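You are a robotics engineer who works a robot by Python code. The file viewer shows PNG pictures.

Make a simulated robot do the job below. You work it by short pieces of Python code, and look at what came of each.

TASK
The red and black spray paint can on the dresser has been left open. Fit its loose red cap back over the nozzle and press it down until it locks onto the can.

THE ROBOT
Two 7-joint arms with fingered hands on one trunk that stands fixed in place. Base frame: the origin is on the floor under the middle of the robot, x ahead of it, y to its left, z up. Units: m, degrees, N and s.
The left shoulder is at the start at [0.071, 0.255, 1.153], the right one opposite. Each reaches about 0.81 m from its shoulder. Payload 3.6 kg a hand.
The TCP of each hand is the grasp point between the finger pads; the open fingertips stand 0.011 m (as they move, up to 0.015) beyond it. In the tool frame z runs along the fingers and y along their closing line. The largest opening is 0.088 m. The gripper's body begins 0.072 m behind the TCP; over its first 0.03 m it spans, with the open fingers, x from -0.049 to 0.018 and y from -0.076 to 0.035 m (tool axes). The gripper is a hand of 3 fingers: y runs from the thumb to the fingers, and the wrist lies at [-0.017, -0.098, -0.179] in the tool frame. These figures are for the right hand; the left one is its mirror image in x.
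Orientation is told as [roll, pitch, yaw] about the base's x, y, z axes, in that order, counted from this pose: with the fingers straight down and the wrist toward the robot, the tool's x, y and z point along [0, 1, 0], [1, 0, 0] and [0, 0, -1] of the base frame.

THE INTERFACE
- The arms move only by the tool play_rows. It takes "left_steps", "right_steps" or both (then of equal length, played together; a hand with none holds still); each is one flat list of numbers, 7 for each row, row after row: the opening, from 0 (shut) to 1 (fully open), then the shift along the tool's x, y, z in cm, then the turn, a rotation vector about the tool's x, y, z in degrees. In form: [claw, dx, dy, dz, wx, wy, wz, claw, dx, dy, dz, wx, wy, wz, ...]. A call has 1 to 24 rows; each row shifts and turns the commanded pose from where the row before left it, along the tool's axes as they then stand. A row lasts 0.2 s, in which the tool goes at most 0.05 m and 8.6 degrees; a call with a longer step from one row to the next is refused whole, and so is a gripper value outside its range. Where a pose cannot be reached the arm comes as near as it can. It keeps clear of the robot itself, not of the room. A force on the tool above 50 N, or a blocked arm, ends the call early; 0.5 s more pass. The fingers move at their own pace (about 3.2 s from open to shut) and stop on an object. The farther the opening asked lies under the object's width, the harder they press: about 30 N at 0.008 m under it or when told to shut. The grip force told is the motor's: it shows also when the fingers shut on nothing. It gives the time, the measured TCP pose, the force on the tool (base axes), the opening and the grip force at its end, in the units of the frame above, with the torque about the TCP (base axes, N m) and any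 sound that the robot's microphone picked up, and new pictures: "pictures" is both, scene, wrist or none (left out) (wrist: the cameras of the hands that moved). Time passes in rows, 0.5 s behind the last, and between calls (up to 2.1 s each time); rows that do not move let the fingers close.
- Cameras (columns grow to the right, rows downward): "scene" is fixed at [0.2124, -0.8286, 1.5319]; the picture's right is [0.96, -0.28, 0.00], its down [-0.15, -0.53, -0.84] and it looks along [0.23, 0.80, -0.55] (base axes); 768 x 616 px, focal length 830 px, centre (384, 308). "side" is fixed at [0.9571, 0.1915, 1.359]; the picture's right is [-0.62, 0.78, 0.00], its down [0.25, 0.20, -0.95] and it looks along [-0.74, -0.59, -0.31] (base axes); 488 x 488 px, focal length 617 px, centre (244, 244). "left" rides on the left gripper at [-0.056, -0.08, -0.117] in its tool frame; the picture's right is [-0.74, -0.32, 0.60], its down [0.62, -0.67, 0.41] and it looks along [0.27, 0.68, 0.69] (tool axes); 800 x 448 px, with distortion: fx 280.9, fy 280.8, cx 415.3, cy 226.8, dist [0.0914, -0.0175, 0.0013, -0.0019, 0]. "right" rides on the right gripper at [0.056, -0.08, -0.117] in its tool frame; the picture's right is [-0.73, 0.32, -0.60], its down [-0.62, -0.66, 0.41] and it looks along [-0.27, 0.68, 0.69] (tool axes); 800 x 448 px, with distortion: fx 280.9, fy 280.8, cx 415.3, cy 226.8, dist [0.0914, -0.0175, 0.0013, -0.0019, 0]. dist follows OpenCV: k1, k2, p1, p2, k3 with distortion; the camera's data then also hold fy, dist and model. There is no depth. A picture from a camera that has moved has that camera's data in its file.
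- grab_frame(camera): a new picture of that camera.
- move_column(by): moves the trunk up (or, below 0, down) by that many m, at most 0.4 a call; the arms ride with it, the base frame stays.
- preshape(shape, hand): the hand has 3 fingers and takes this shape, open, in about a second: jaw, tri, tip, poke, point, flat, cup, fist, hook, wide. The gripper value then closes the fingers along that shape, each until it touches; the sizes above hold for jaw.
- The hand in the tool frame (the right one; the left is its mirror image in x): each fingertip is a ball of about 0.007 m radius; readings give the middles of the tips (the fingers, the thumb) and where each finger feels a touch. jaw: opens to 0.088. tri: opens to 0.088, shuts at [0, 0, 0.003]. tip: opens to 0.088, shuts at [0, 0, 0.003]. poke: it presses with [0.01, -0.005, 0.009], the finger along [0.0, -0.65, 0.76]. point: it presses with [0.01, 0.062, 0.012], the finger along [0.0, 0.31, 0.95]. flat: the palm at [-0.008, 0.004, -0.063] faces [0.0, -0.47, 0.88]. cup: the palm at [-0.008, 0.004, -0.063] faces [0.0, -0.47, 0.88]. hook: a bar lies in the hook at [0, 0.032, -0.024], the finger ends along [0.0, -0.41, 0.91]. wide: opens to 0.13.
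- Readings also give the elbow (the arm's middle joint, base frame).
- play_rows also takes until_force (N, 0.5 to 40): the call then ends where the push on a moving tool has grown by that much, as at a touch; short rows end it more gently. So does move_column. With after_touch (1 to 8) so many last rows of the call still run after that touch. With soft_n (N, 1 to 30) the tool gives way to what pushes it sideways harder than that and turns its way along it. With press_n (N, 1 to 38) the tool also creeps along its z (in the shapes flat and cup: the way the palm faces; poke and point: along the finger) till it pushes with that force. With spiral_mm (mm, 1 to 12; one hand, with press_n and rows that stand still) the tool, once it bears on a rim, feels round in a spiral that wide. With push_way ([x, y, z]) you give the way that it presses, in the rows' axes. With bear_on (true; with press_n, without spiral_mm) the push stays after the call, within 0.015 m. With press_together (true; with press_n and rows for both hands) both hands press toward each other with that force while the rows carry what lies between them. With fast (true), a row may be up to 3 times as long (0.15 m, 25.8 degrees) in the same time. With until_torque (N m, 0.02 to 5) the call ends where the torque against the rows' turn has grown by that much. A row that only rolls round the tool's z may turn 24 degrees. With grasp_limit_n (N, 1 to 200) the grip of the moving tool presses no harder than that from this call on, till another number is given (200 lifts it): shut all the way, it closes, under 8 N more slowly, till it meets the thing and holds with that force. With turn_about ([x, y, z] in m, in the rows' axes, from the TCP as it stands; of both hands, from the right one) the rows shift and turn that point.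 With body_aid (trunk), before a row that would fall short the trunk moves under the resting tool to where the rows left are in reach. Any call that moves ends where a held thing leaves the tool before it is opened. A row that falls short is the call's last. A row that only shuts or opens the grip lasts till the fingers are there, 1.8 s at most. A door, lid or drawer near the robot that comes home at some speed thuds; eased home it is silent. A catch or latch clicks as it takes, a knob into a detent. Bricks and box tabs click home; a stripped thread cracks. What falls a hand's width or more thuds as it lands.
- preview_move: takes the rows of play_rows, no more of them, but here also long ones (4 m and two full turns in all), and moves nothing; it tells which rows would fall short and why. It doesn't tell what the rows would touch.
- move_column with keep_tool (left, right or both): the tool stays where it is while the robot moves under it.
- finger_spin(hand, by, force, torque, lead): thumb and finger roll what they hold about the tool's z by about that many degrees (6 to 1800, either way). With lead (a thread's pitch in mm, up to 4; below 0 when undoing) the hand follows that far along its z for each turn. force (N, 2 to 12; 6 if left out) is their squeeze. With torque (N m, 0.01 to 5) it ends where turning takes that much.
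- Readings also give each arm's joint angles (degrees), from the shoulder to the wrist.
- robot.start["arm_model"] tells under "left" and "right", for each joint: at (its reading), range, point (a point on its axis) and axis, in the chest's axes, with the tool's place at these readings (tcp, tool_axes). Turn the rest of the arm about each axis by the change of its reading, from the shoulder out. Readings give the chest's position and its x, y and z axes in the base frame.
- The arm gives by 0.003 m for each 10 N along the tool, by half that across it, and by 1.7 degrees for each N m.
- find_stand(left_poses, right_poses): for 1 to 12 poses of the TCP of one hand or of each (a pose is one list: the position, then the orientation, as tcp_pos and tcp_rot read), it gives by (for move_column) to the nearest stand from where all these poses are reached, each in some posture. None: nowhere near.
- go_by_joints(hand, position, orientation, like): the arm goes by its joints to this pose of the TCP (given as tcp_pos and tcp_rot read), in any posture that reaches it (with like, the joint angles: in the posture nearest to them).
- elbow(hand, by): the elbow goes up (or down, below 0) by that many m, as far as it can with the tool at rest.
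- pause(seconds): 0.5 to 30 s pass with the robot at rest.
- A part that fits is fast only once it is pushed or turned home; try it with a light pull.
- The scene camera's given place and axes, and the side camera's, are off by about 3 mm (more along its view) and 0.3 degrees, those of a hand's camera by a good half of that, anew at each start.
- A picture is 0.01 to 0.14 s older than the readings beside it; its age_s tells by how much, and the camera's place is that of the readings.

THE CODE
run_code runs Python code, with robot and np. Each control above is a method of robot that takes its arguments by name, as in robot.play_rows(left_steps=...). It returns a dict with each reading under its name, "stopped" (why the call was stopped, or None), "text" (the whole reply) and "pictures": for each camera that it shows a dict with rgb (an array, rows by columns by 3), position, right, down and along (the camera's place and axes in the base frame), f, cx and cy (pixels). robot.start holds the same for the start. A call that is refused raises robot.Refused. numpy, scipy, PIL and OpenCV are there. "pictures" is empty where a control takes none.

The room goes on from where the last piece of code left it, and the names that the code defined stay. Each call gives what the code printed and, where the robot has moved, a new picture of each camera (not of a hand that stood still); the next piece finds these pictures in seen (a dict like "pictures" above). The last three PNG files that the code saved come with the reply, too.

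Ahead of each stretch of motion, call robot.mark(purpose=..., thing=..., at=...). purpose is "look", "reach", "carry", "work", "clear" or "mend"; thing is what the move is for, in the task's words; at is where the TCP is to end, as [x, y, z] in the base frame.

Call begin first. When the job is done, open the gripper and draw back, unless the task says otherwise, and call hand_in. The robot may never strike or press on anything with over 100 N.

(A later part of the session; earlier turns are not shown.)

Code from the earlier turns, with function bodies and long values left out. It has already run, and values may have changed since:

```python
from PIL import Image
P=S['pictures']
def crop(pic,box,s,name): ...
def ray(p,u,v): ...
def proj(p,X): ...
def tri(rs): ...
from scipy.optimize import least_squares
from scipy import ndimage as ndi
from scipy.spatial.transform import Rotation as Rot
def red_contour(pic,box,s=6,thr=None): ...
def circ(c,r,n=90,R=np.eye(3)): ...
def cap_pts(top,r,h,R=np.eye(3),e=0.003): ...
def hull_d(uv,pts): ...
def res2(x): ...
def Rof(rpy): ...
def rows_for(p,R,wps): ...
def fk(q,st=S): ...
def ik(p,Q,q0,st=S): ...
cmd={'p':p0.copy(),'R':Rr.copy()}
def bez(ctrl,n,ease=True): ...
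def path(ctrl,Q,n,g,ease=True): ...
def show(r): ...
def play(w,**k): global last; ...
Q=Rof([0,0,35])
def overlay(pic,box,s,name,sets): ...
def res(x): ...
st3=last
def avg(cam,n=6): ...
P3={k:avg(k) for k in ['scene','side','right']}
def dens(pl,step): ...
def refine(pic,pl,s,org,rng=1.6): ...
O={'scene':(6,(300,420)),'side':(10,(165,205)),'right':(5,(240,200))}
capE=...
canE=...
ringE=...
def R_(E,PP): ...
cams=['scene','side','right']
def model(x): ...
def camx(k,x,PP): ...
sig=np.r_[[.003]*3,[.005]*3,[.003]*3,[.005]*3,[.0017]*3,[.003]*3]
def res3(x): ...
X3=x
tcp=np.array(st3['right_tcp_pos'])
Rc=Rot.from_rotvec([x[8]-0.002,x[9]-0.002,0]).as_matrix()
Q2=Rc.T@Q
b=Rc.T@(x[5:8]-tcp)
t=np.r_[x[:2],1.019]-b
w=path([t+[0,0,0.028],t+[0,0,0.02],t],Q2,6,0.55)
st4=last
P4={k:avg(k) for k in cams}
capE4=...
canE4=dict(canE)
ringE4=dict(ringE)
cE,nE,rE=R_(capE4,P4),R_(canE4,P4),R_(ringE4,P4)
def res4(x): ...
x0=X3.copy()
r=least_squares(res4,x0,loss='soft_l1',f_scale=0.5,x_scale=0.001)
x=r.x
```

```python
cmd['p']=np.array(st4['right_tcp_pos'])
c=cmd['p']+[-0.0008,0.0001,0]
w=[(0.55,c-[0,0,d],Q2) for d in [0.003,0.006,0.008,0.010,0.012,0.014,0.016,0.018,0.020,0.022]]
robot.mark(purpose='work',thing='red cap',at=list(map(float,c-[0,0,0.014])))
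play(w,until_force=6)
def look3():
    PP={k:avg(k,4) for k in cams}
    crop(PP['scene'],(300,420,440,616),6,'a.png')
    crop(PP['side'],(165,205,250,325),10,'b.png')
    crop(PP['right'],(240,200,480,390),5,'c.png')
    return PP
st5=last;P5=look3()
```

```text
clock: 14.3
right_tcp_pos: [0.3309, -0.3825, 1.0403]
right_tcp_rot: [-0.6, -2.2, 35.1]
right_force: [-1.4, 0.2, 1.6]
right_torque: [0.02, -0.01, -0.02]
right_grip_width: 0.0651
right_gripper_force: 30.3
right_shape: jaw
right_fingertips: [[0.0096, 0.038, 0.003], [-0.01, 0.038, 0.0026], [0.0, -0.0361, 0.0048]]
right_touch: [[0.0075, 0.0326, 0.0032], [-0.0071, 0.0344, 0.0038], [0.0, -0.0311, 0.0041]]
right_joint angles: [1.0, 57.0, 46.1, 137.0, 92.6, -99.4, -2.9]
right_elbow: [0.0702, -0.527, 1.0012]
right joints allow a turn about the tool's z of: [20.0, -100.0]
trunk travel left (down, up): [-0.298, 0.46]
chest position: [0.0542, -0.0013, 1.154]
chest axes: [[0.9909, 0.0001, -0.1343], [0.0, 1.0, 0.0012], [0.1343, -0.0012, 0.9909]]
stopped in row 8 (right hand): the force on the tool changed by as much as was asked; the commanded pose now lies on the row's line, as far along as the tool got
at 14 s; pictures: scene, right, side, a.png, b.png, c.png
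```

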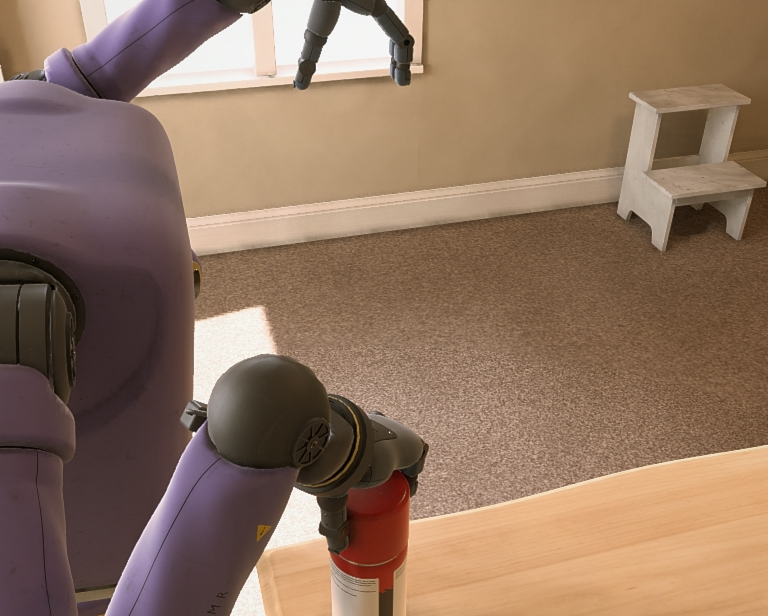

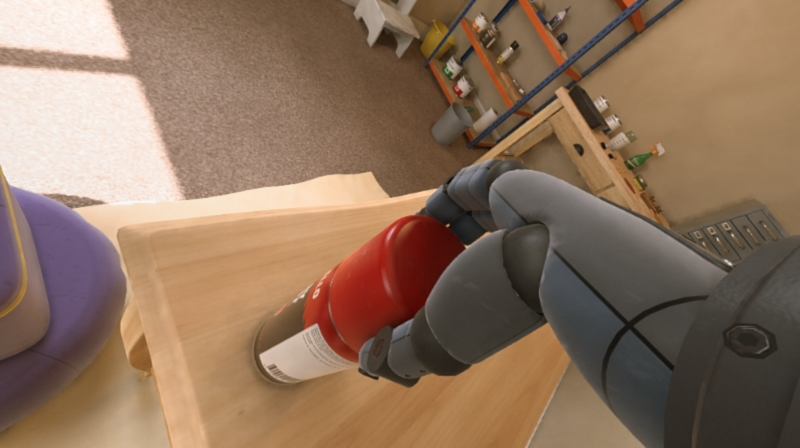

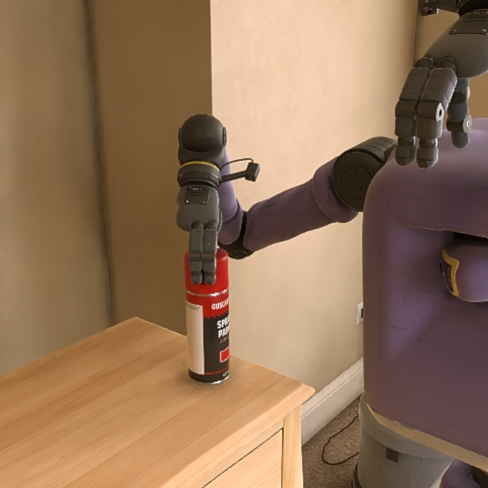

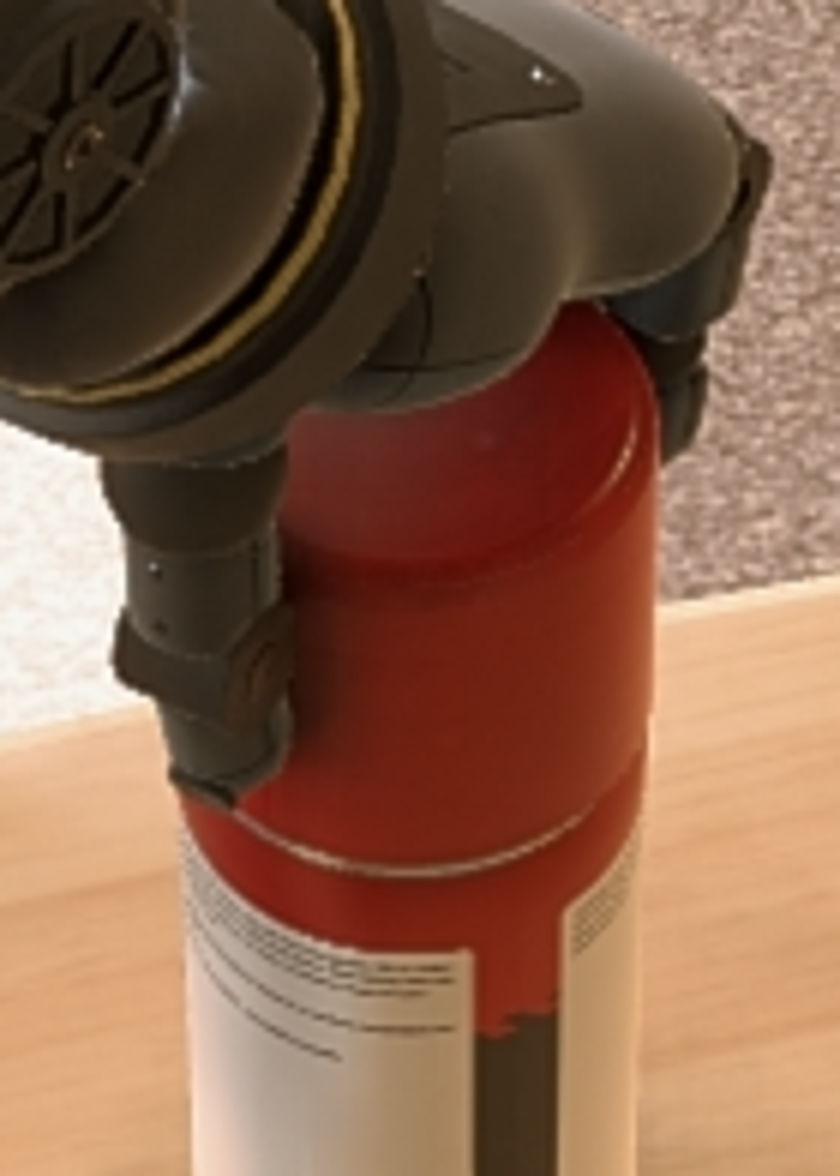

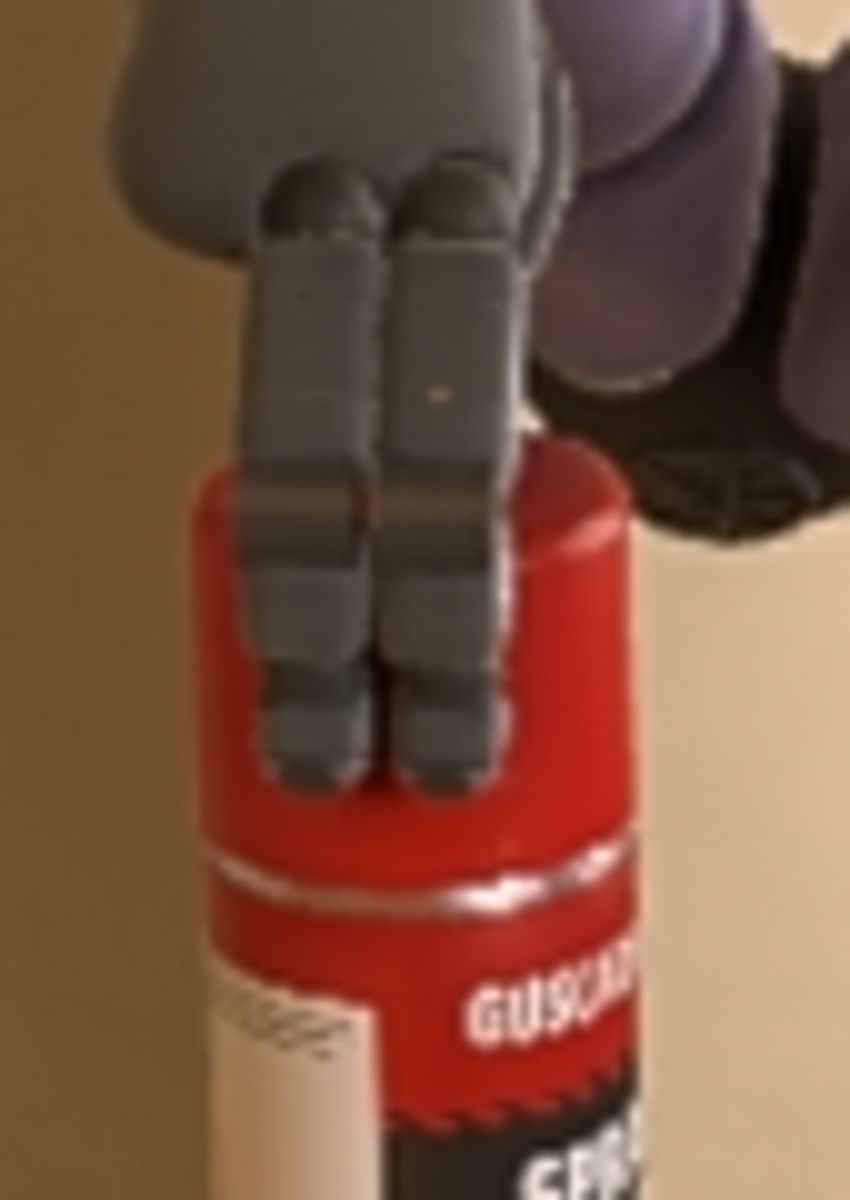

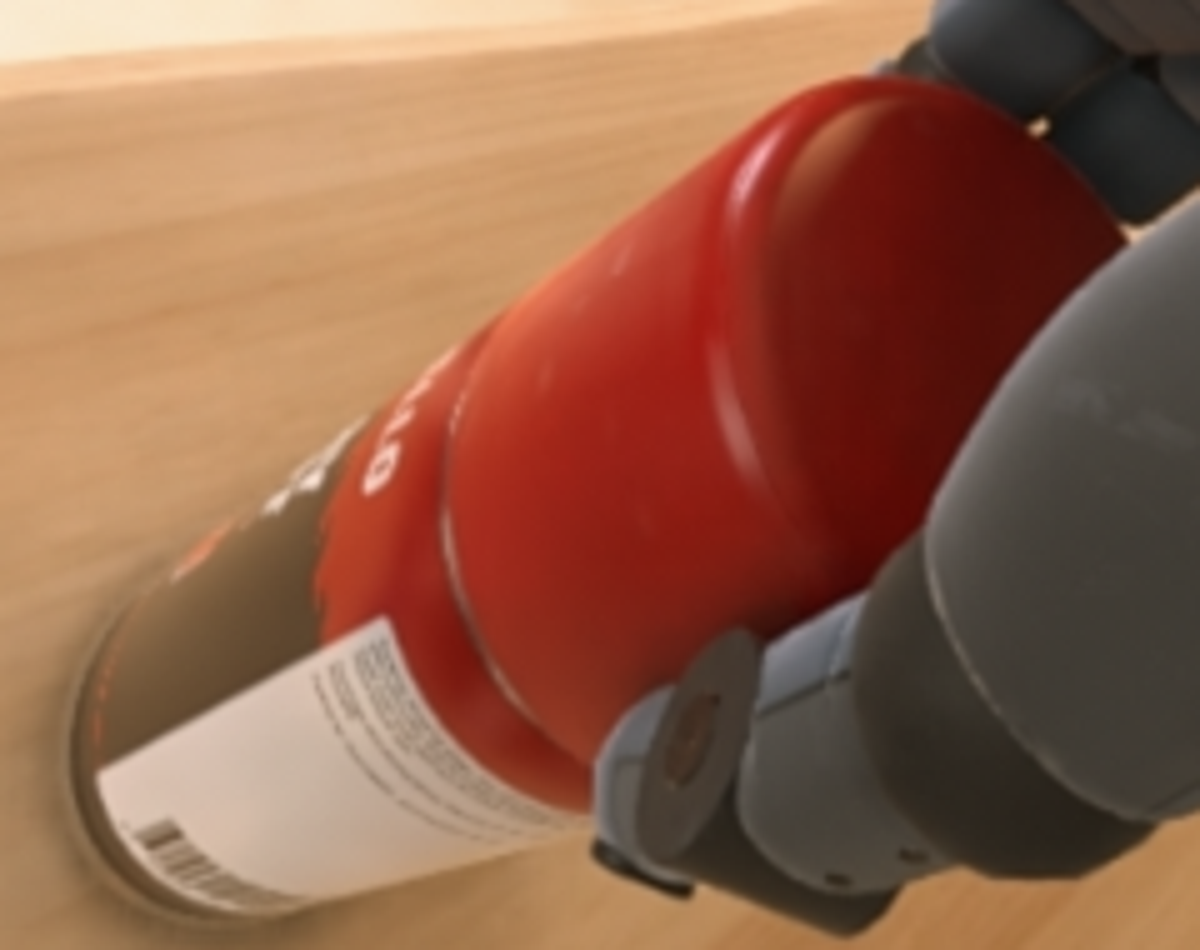

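```python
down=list(map(float,Q2.T@np.array([0,0,-1.])))
robot.mark(purpose='work',thing='red cap',at=[0.3309,-0.3825,1.036])
last=robot.play_rows(right_steps=[0.55,0,0,0,0,0,0]*7,press_n=26,push_way=down);show(last)
st6=last;P6=look3()
```

```text
clock: 15.9
right_tcp_pos: [0.3317, -0.3824, 1.036]
right_tcp_rot: [-1.1, -2.8, 34.9]
right_force: [-1.2, -0.2, 24.8]
right_mean force: [-0.9, 0.48, 19.53]
right_torque: [0.03, -0.01, -0.04]
right_grip_width: 0.0633
right_gripper_force: 30.2
right_shape: jaw
right_fingertips: [[0.0101, 0.0368, 0.0028], [-0.0102, 0.0372, 0.0035], [-0.0016, -0.0371, 0.0035]]
right_touch: [[0.0078, 0.0331, 0.0032], [-0.0084, 0.0332, 0.0029], [-0.0008, -0.032, 0.0037]]
right_joint angles: [0.4, 56.0, 46.2, 137.3, 91.6, -98.9, -3.7]
right_elbow: [0.071, -0.5238, 0.9932]
right joints allow a turn about the tool's z of: [10.0, -110.0]
trunk travel left (down, up): [-0.298, 0.46]
chest position: [0.053, -0.0006, 1.1565]
chest axes: [[0.9911, 0.0, -0.1332], [0.0, 1.0, -0.0001], [0.1332, 0.0001, 0.9911]]
heard: snap
at 16 s; pictures: scene, right, side, a.png, b.png, c.png
```

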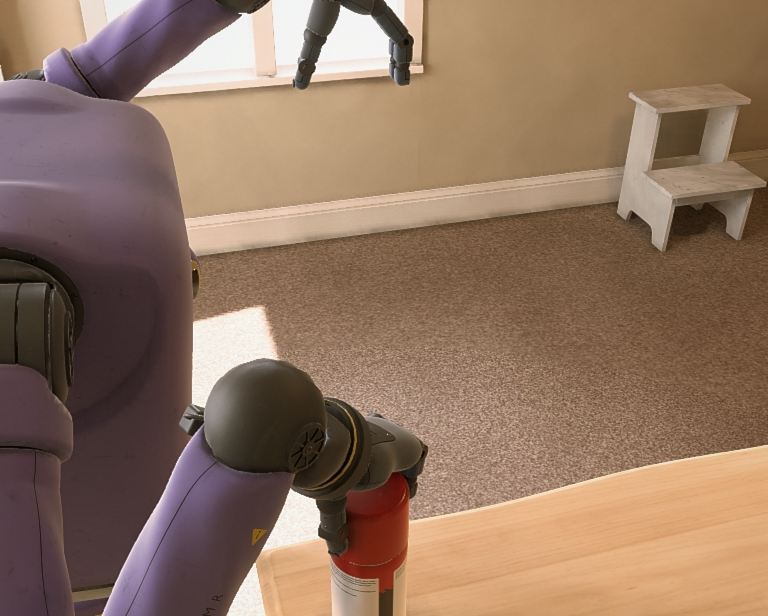

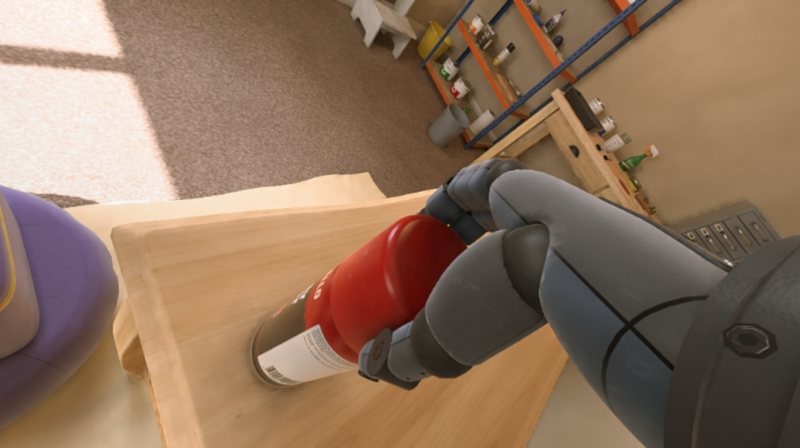

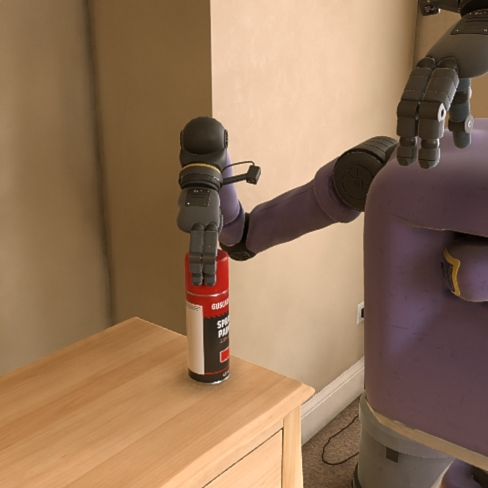

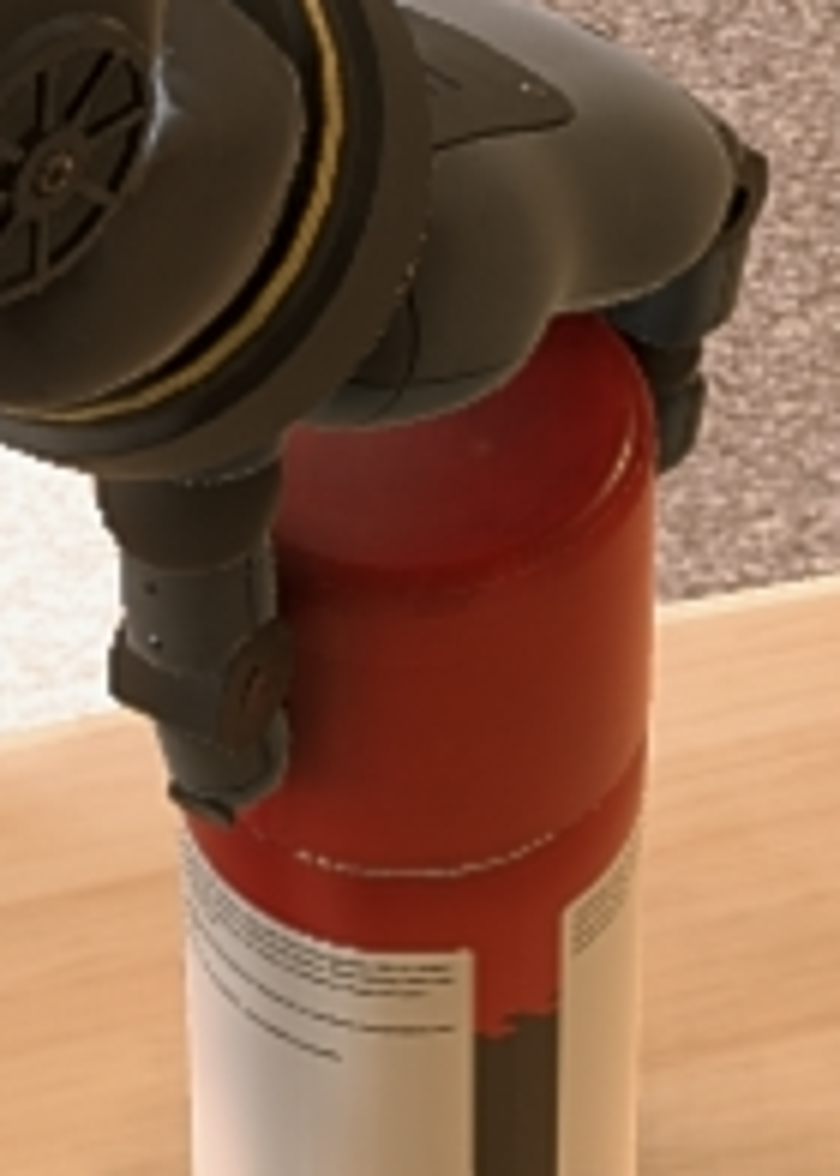

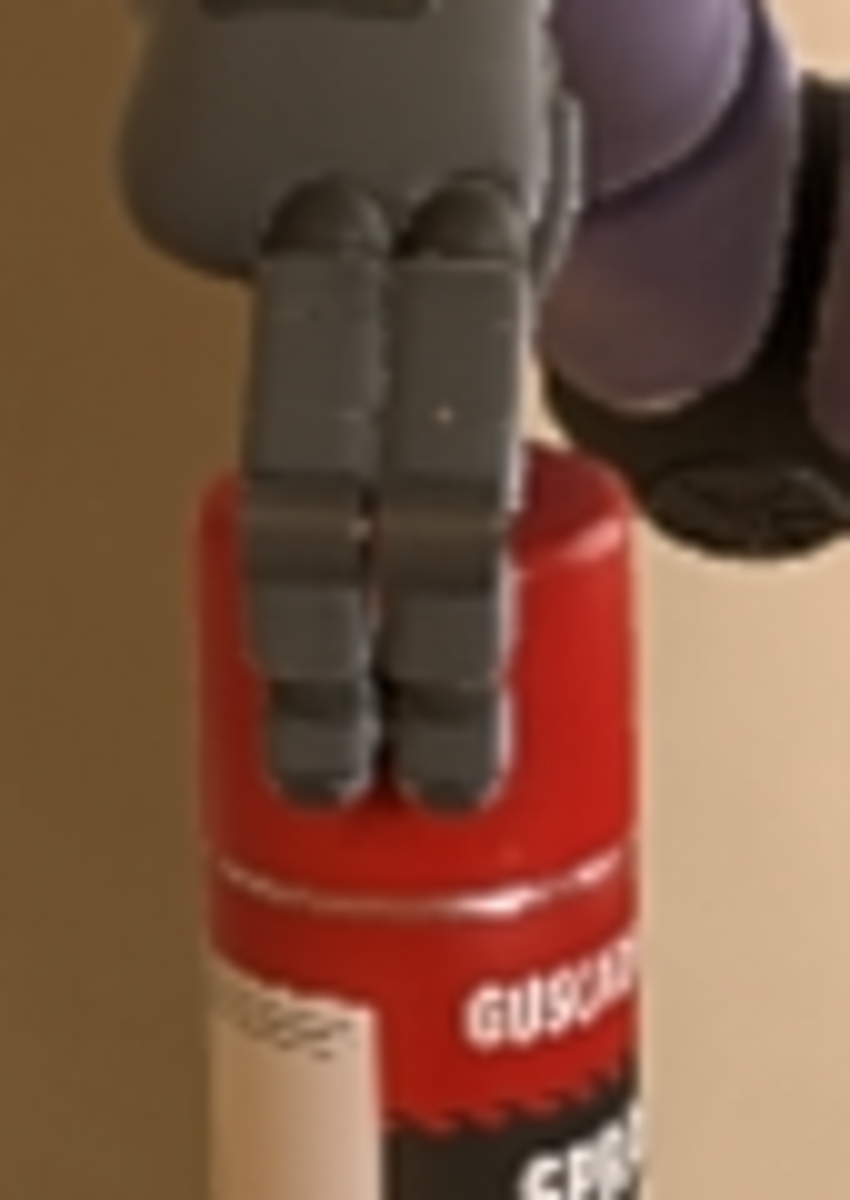

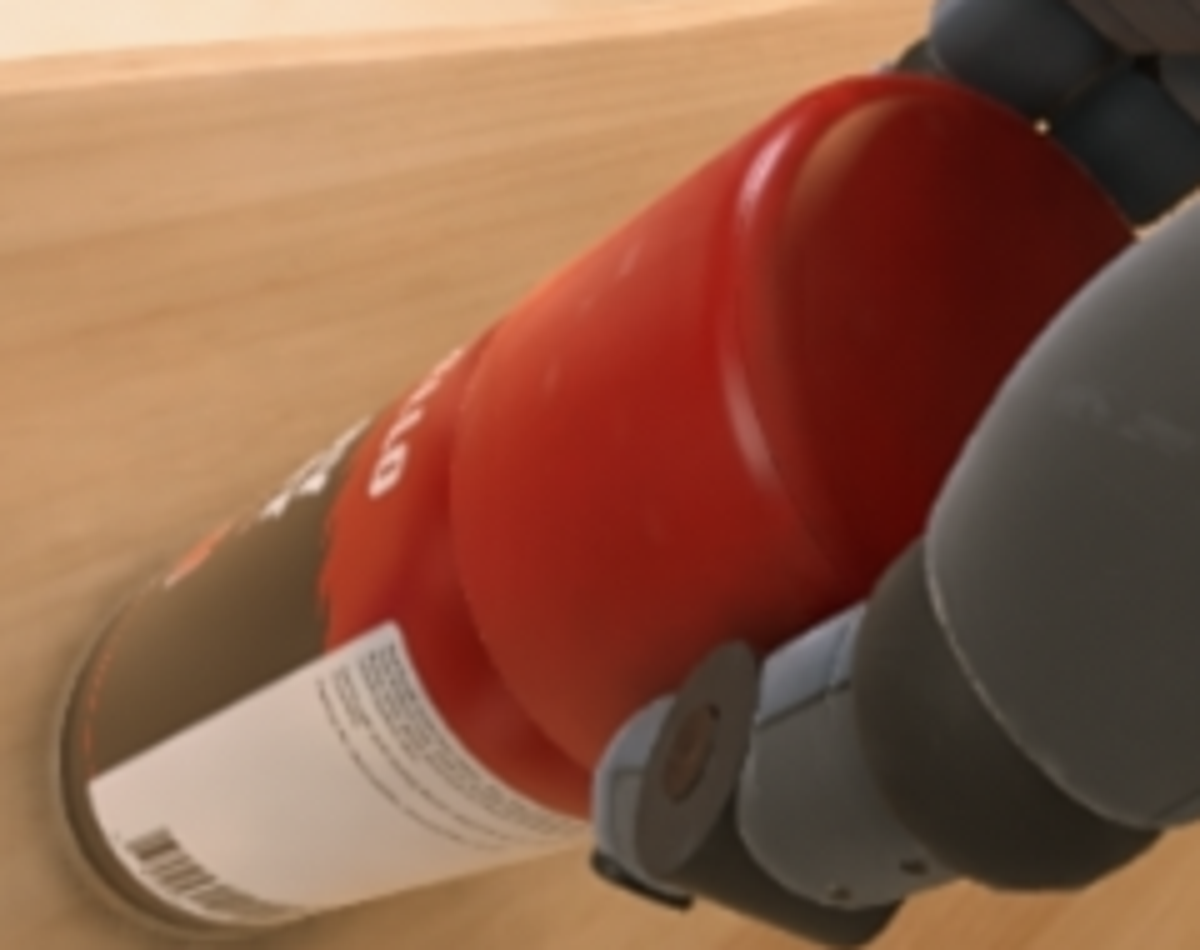

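```python
dn=np.array(down)
def vrow(g,cm): return [g]+list(map(float,dn*cm))+[0,0,0]
robot.mark(purpose='work',thing='red cap',at=[0.331,-0.3825,1.041])
last=robot.play_rows(right_steps=vrow(.55,-.4)*3+vrow(.55,0)*3);show(last)
st7=last;P7=look3()
a=np.hstack([P6['side']['rgb'][240:395,175:245],P7['side']['rgb'][240:395,175:245]])
Image.fromarray(a).resize((140*7,155*7),Image.BICUBIC).save('b.png')
```

```text
clock: 17.2
right_tcp_pos: [0.3289, -0.3826, 1.0377]
right_tcp_rot: [-0.7, -2.5, 35.1]
right_force: [0.8, 0.7, -0.1]
right_mean force: [0.6, 0.88, -0.86]
right_torque: [0.13, -0.15, 0.0]
right_grip_width: 0.0638
right_gripper_force: 29.9
right_shape: jaw
right_fingertips: [[0.0101, 0.0368, 0.0028], [-0.0102, 0.0372, 0.0035], [0.0001, -0.0367, 0.0049]]
right_touch: [[0.0082, 0.0333, 0.0028], [-0.0081, 0.0324, 0.0032], [0.0002, -0.0309, 0.0037]]
right_joint angles: [0.7, 56.4, 46.4, 137.3, 92.4, -99.4, -3.2]
right_elbow: [0.0724, -0.5279, 0.9965]
right joints allow a turn about the tool's z of: [20.0, -100.0]
trunk travel left (down, up): [-0.298, 0.46]
chest position: [0.054, -0.0007, 1.1549]
chest axes: [[0.9909, 0.0002, -0.1346], [0.0, 1.0, 0.0013], [0.1346, -0.0013, 0.9909]]
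at 17 s; pictures: scene, side, a.png, c.png, b.png
```

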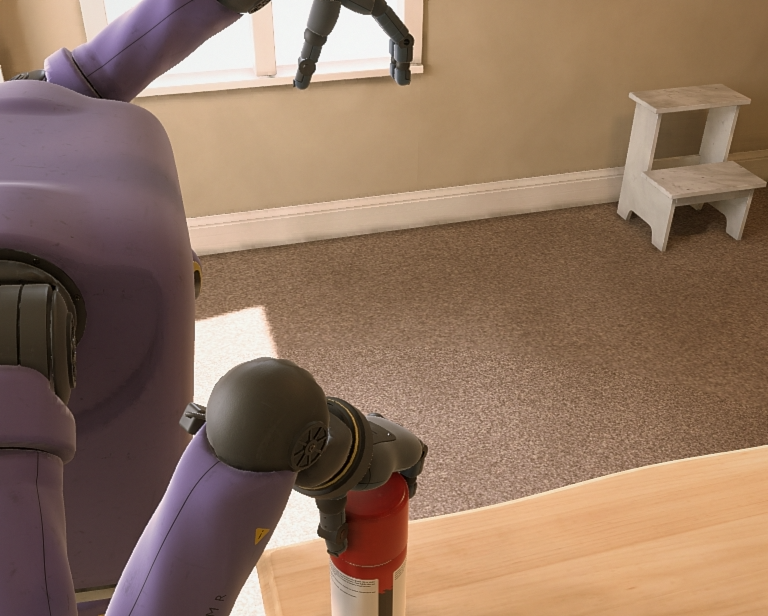

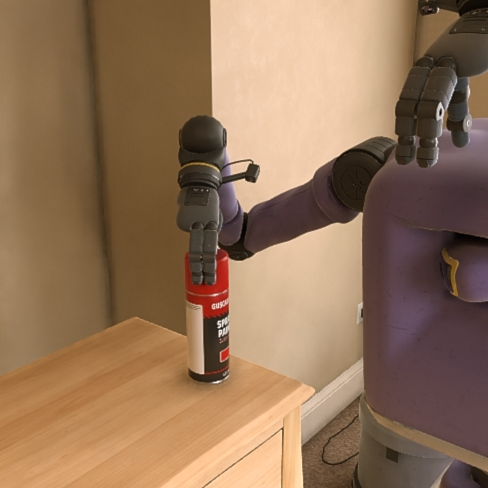

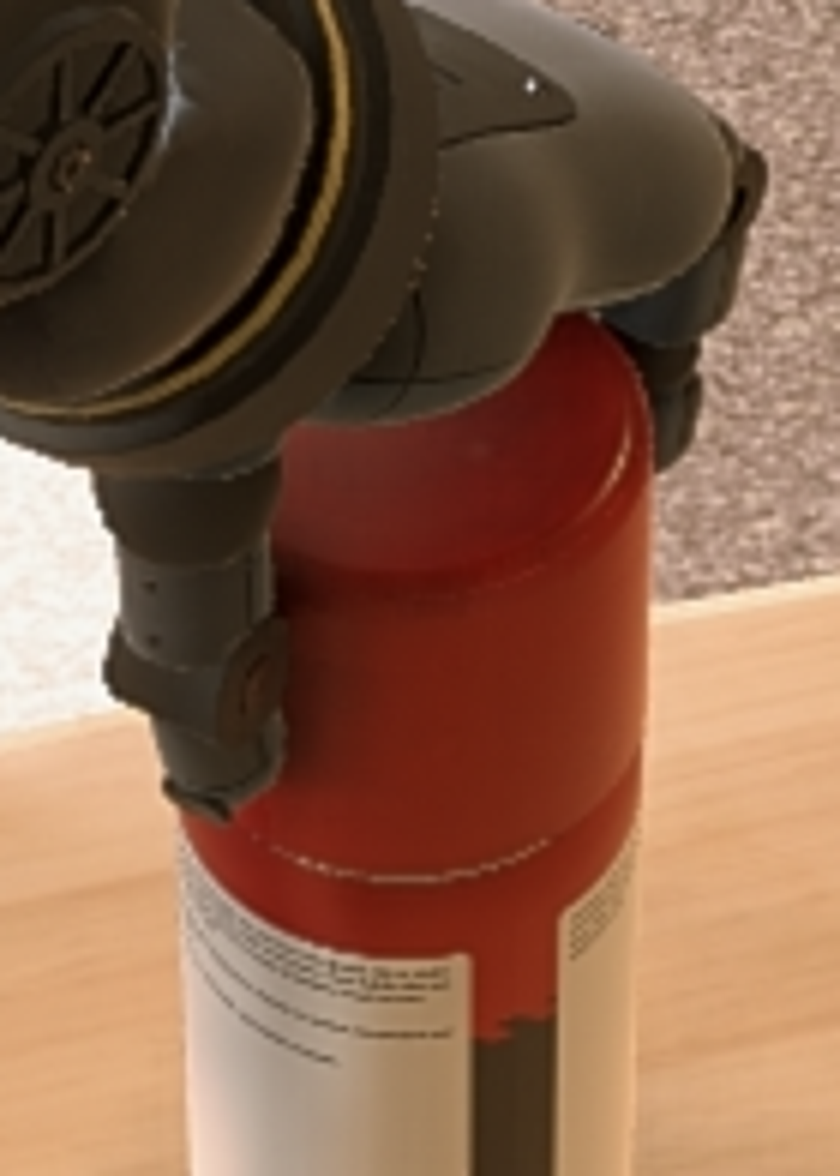

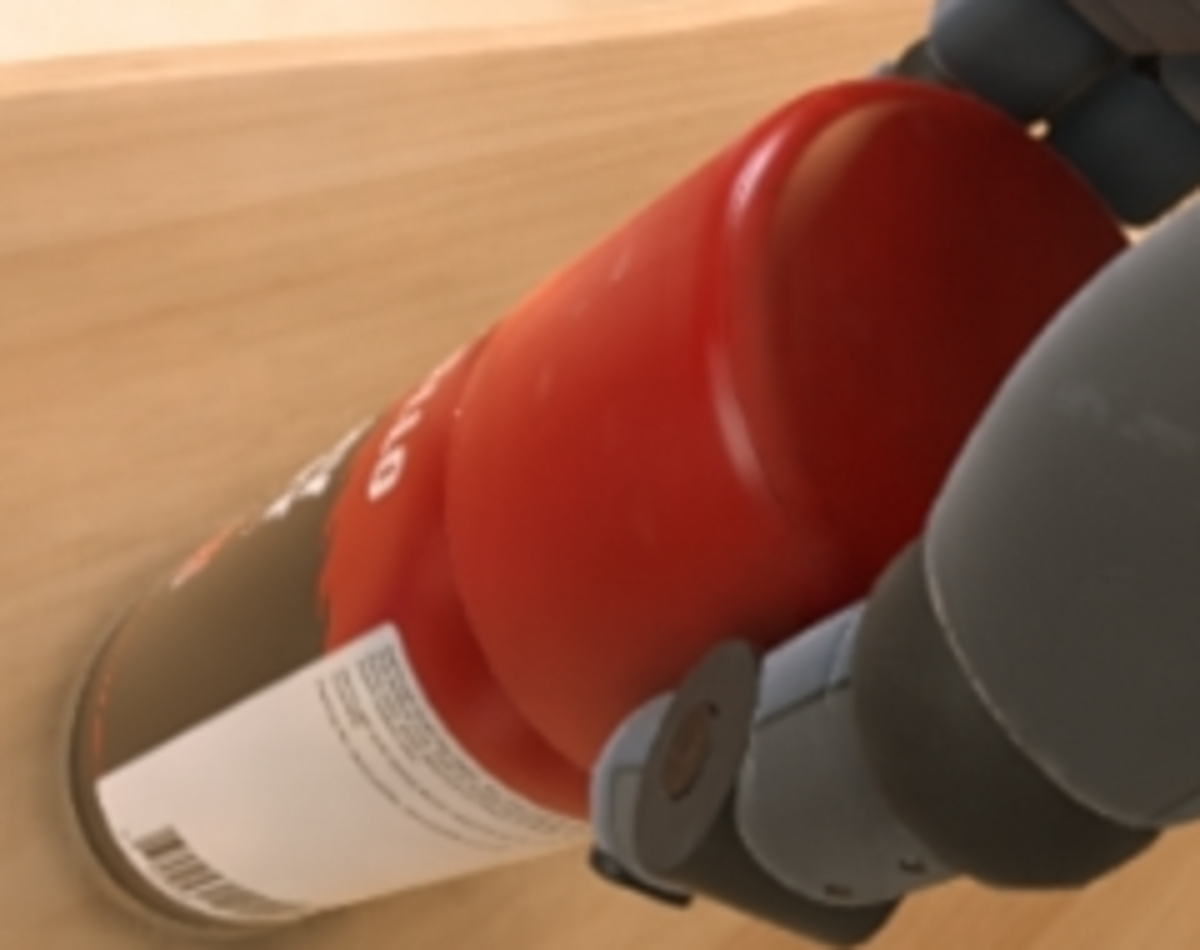

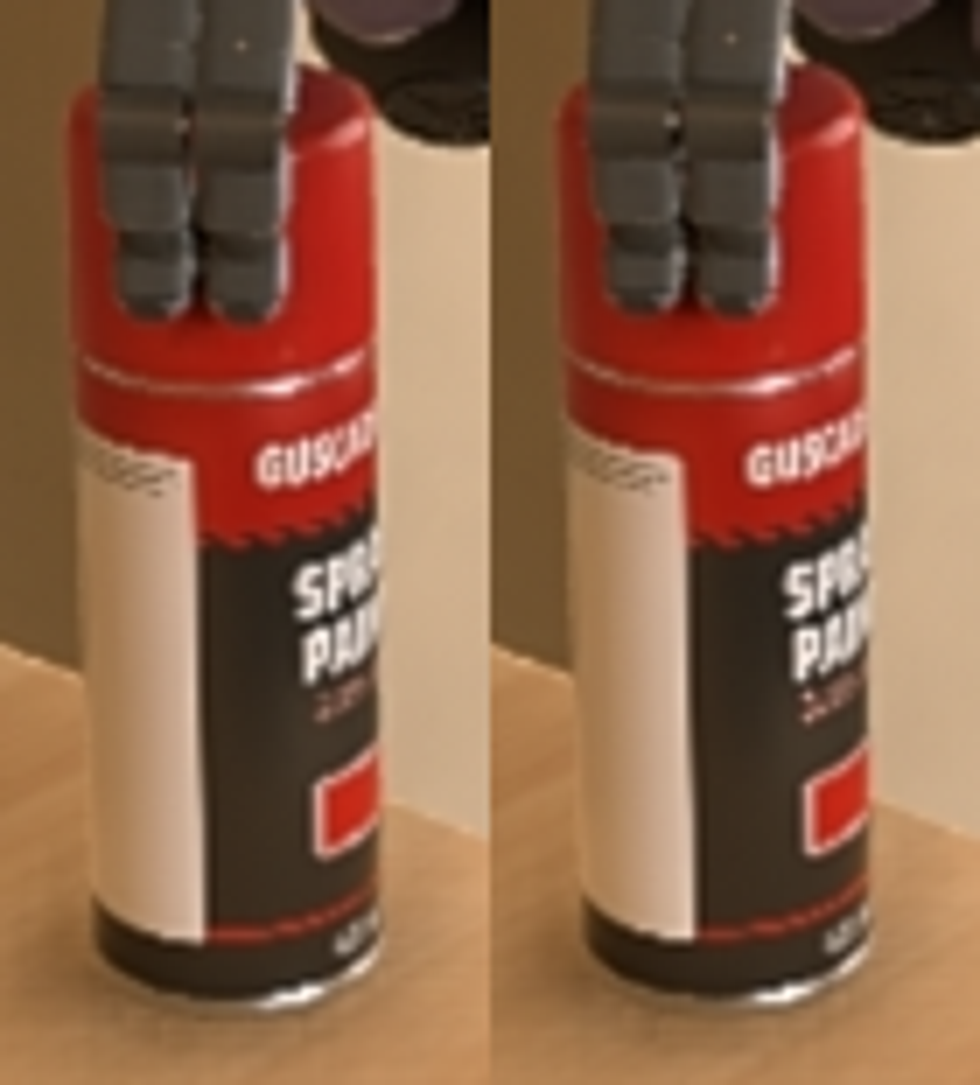

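```python
robot.mark(purpose='work',thing='red cap',at=[0.329,-0.3825,1.042])
last=robot.play_rows(right_steps=vrow(.55,-.25)*2+vrow(.55,0)*3);show(last)
st8=last;P8=look3()
a=np.hstack([P6['side']['rgb'][240:395,175:245],P8['side']['rgb'][240:395,175:245]])
Image.fromarray(a).resize((140*7,155*7),Image.BICUBIC).save('b.png')
```

```text
clock: 18.3
right_tcp_pos: [0.3299, -0.3827, 1.0404]
right_tcp_rot: [-0.8, -2.2, 35.1]
right_force: [0.1, 0.2, -4.5]
right_mean force: [-0.3, -0.35, -3.89]
right_torque: [-0.02, -0.04, 0.01]
right_grip_width: 0.0638
right_gripper_force: 30.5
right_shape: jaw
right_fingertips: [[0.0101, 0.0368, 0.0028], [-0.0102, 0.0372, 0.0035], [0.0001, -0.0367, 0.0049]]
right_touch: [[0.0077, 0.0331, 0.0029], [-0.0078, 0.0333, 0.0033], [0.0004, -0.0308, 0.0043]]
right_joint angles: [1.1, 57.3, 46.4, 137.1, 93.1, -99.6, -2.6]
right_elbow: [0.0745, -0.5305, 1.0043]
right joints allow a turn about the tool's z of: [20.0, -100.0]
trunk travel left (down, up): [-0.298, 0.46]
chest position: [0.054, -0.001, 1.1549]
chest axes: [[0.9909, 0.0002, -0.1347], [0.0, 1.0, 0.0015], [0.1347, -0.0015, 0.9909]]
at 18 s; pictures: scene, right, side, a.png, c.png, b.png
```

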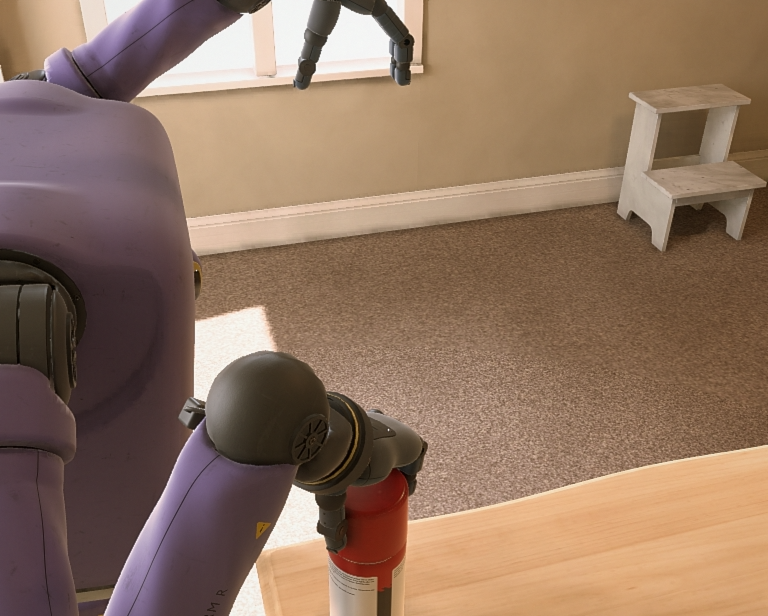

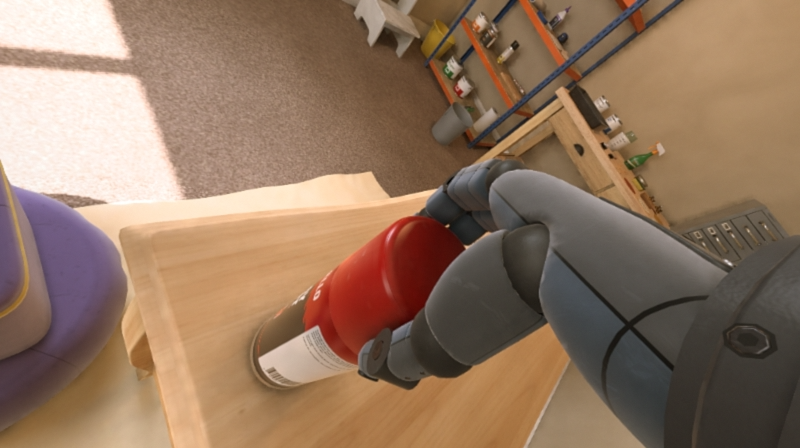

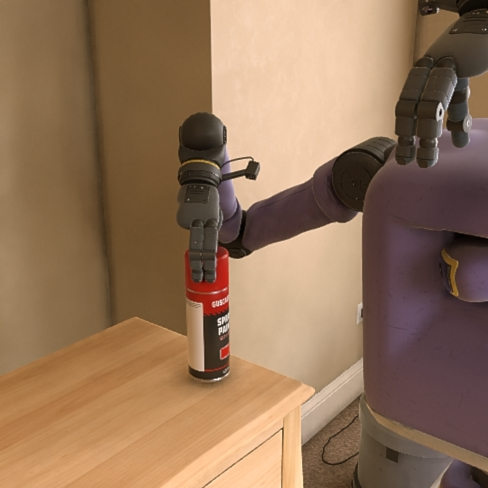

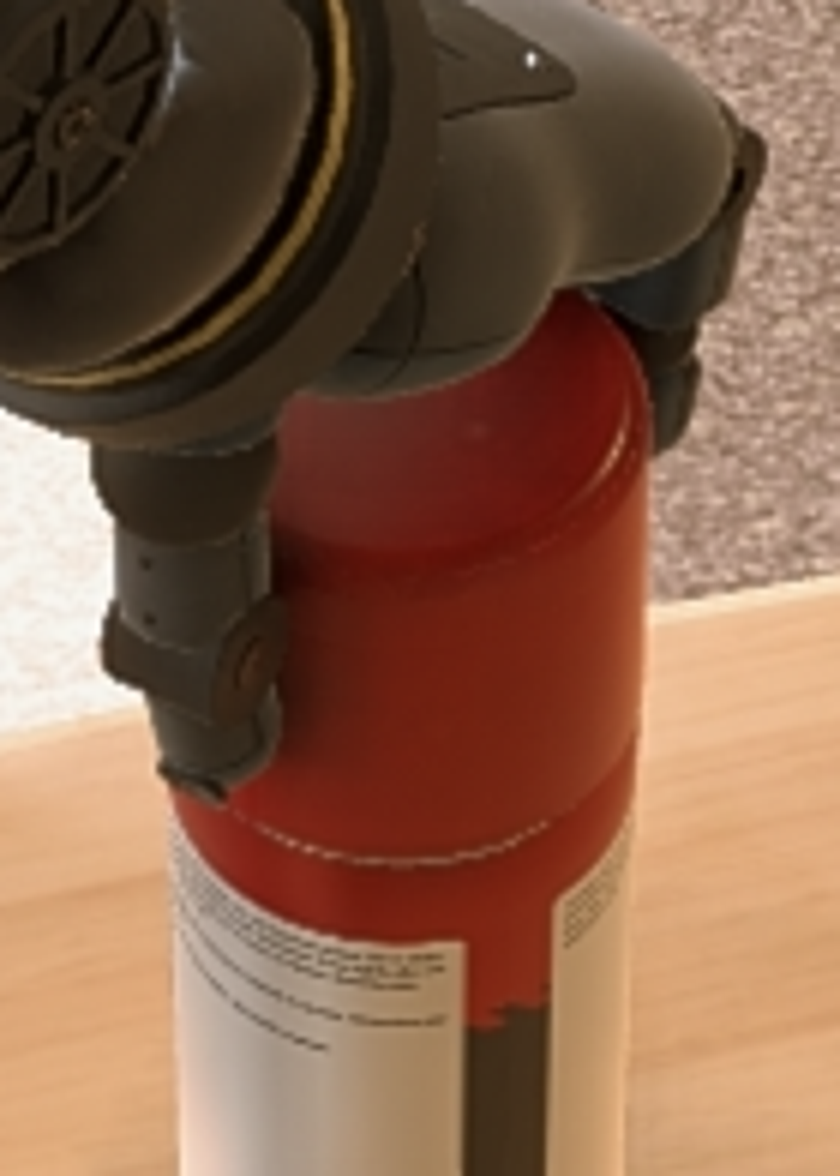

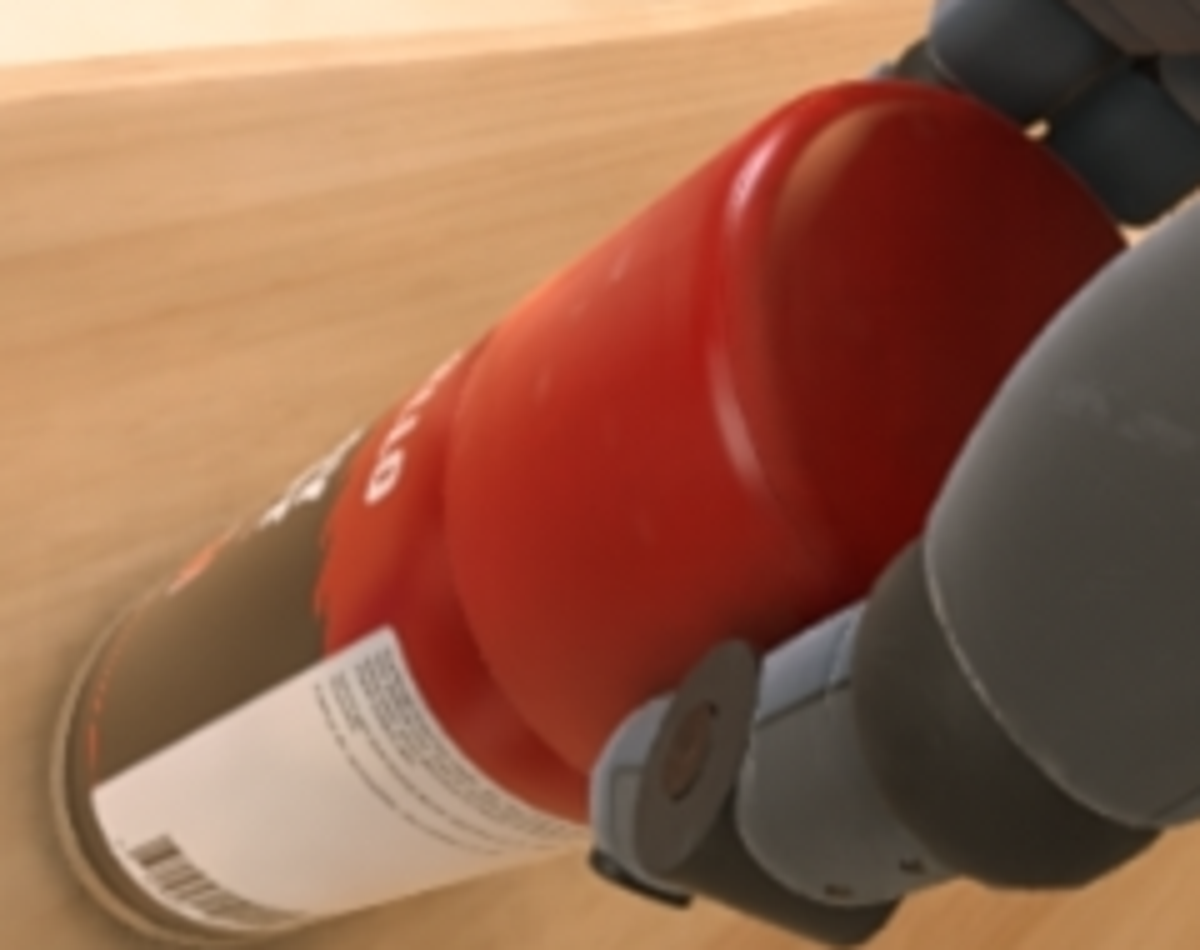

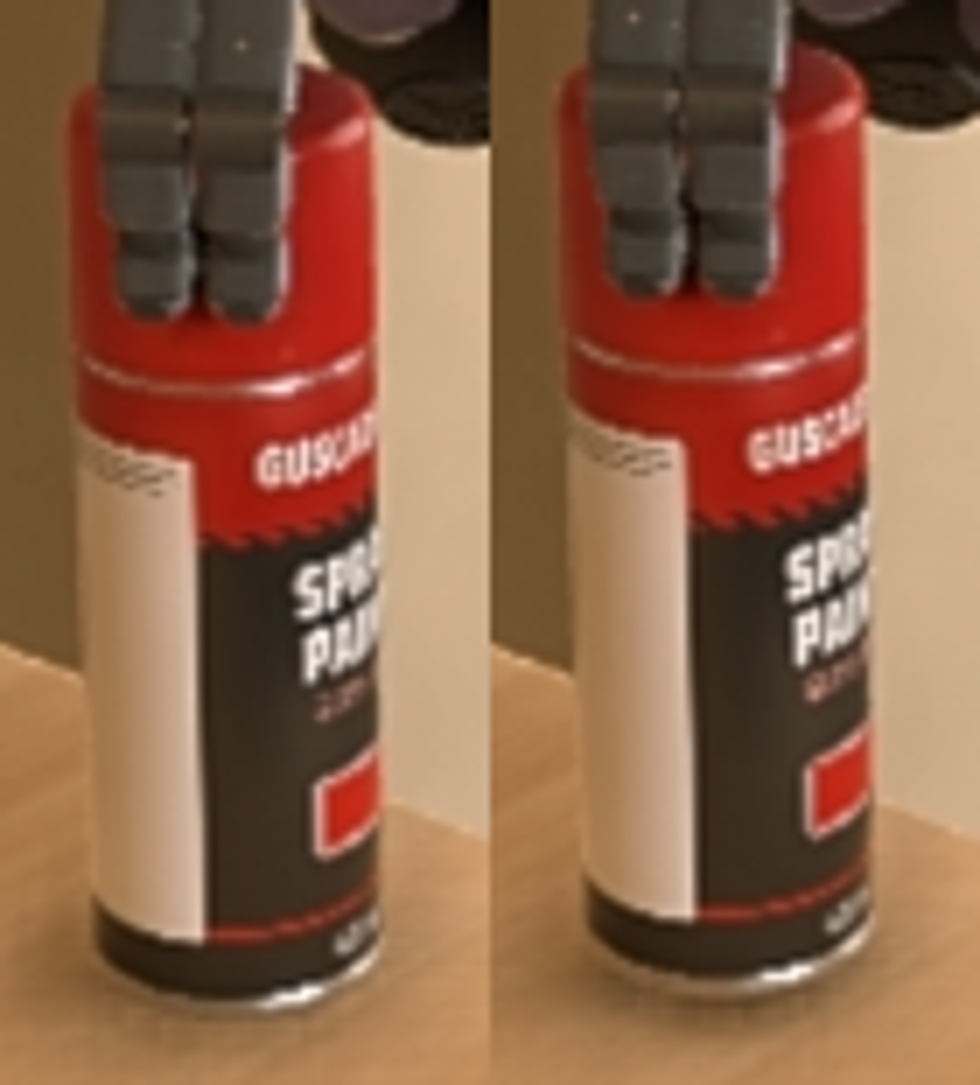

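```python
robot.mark(purpose='carry',thing='spray paint can',at=[0.330,-0.3826,1.037])
last=robot.play_rows(right_steps=vrow(.55,.3)+vrow(.55,.2)+vrow(.55,.12));show(last)
if last['right_force'][2]>-1.8:
    robot.mark(purpose='clear',thing='red cap',at=[0.330,-0.3826,1.037])
    last=robot.play_rows(right_steps=vrow(1,0));show(last)
    if last['right_grip_width']>0.083:
        cmd['p']=np.array(last['right_tcp_pos']);cmd['R']=Q2
        e=cmd['p']+[0.0,-0.01,0.16]
        w=path([cmd['p']+[0,0,0.1],e],Q2,8,1)
        pv=robot.preview_move(right_steps=rows_for(cmd['p'],cmd['R'],w))['text'];print(pv)
        if 'every row is in reach' in pv:
            robot.mark(purpose='clear',thing='spray paint can',at=list(map(float,e)))
            play(w)
P9=look3()
a=np.hstack([P['side']['rgb'][240:395,175:245],P9['side']['rgb'][240:395,175:245]])
Image.fromarray(a).resize((140*7,155*7),Image.BICUBIC).save('b.png')
```

```text
clock: 19.2
right_tcp_pos: [0.3297, -0.3827, 1.0389]
right_tcp_rot: [-0.8, -2.4, 35.1]
right_force: [-0.2, -1.2, 1.4]
right_torque: [0.06, -0.08, 0.02]
right_grip_width: 0.0638
right_gripper_force: 30.0
right_shape: jaw
right_fingertips: [[0.0101, 0.0368, 0.0028], [-0.0102, 0.0372, 0.0035], [0.0001, -0.0367, 0.0049]]
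right_touch: [[0.0083, 0.0332, 0.0029], [-0.0079, 0.0336, 0.0031], [-0.0002, -0.0323, 0.0034]]
right_joint angles: [0.6, 56.5, 46.4, 137.3, 92.4, -99.5, -3.2]
right_elbow: [0.0691, -0.5251, 0.998]
right joints allow a turn about the tool's z of: [20.0, -100.0]
trunk travel left (down, up): [-0.298, 0.46]
chest position: [0.0536, -0.0006, 1.1551]
chest axes: [[0.991, 0.0001, -0.1342], [0.0, 1.0, 0.0012], [0.1342, -0.0012, 0.991]]
clock: 20.7
right_tcp_pos: [0.3298, -0.3831, 1.0375]
right_tcp_rot: [-0.7, -2.2, 35.1]
right_force: [0.2, -0.5, 0.1]
right_mean force: [-0.52, -0.06, 1.06]
right_torque: [0.0, -0.01, -0.01]
right_grip_width: 0.0864
right_gripper_force: 0.1
right_shape: jaw
right_fingertips: [[0.0096, 0.0504, 0.0039], [-0.0101, 0.0508, 0.0034], [-0.0004, -0.0536, 0.0007]]
right_joint angles: [0.5, 56.4, 46.2, 137.3, 92.2, -99.4, -3.3]
right_elbow: [0.0726, -0.5271, 1.0]
right joints allow a turn about the tool's z of: [20.0, -100.0]
trunk travel left (down, up): [-0.298, 0.46]
chest position: [0.0538, -0.0007, 1.155]
chest axes: [[0.9909, 0.0002, -0.1345], [0.0, 1.0, 0.0013], [0.1345, -0.0013, 0.9909]]
every row is in reach
right fingertips at the last pose, as now bent (base frame): [[0.366, -0.355, 1.193], [0.377, -0.371, 1.193], [0.287, -0.423, 1.193]]
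clock: 22.8
right_tcp_pos: [0.3291, -0.3904, 1.1963]
right_tcp_rot: [-0.7, -2.2, 35.1]
right_force: [0.3, -0.3, -0.8]
right_torque: [-0.01, 0.0, -0.01]
right_grip_width: 0.0854
right_gripper_force: 0.0
right_shape: jaw
right_fingertips: [[0.0096, 0.0504, 0.0039], [-0.0101, 0.0508, 0.0034], [0.0007, -0.0521, 0.0006]]
right_joint angles: [15.0, 85.9, 45.6, 120.4, 114.7, -97.3, 4.1]
right_elbow: [0.0876, -0.5691, 1.1545]
right joints allow a turn about the tool's z of: [180.0, -150.0]
trunk travel left (down, up): [-0.298, 0.46]
chest position: [0.0539, -0.0009, 1.1549]
chest axes: [[0.9909, 0.0002, -0.1345], [0.0, 1.0, 0.0014], [0.1345, -0.0014, 0.9909]]
at 23 s; pictures: scene, right, side, a.png, c.png, b.png
```

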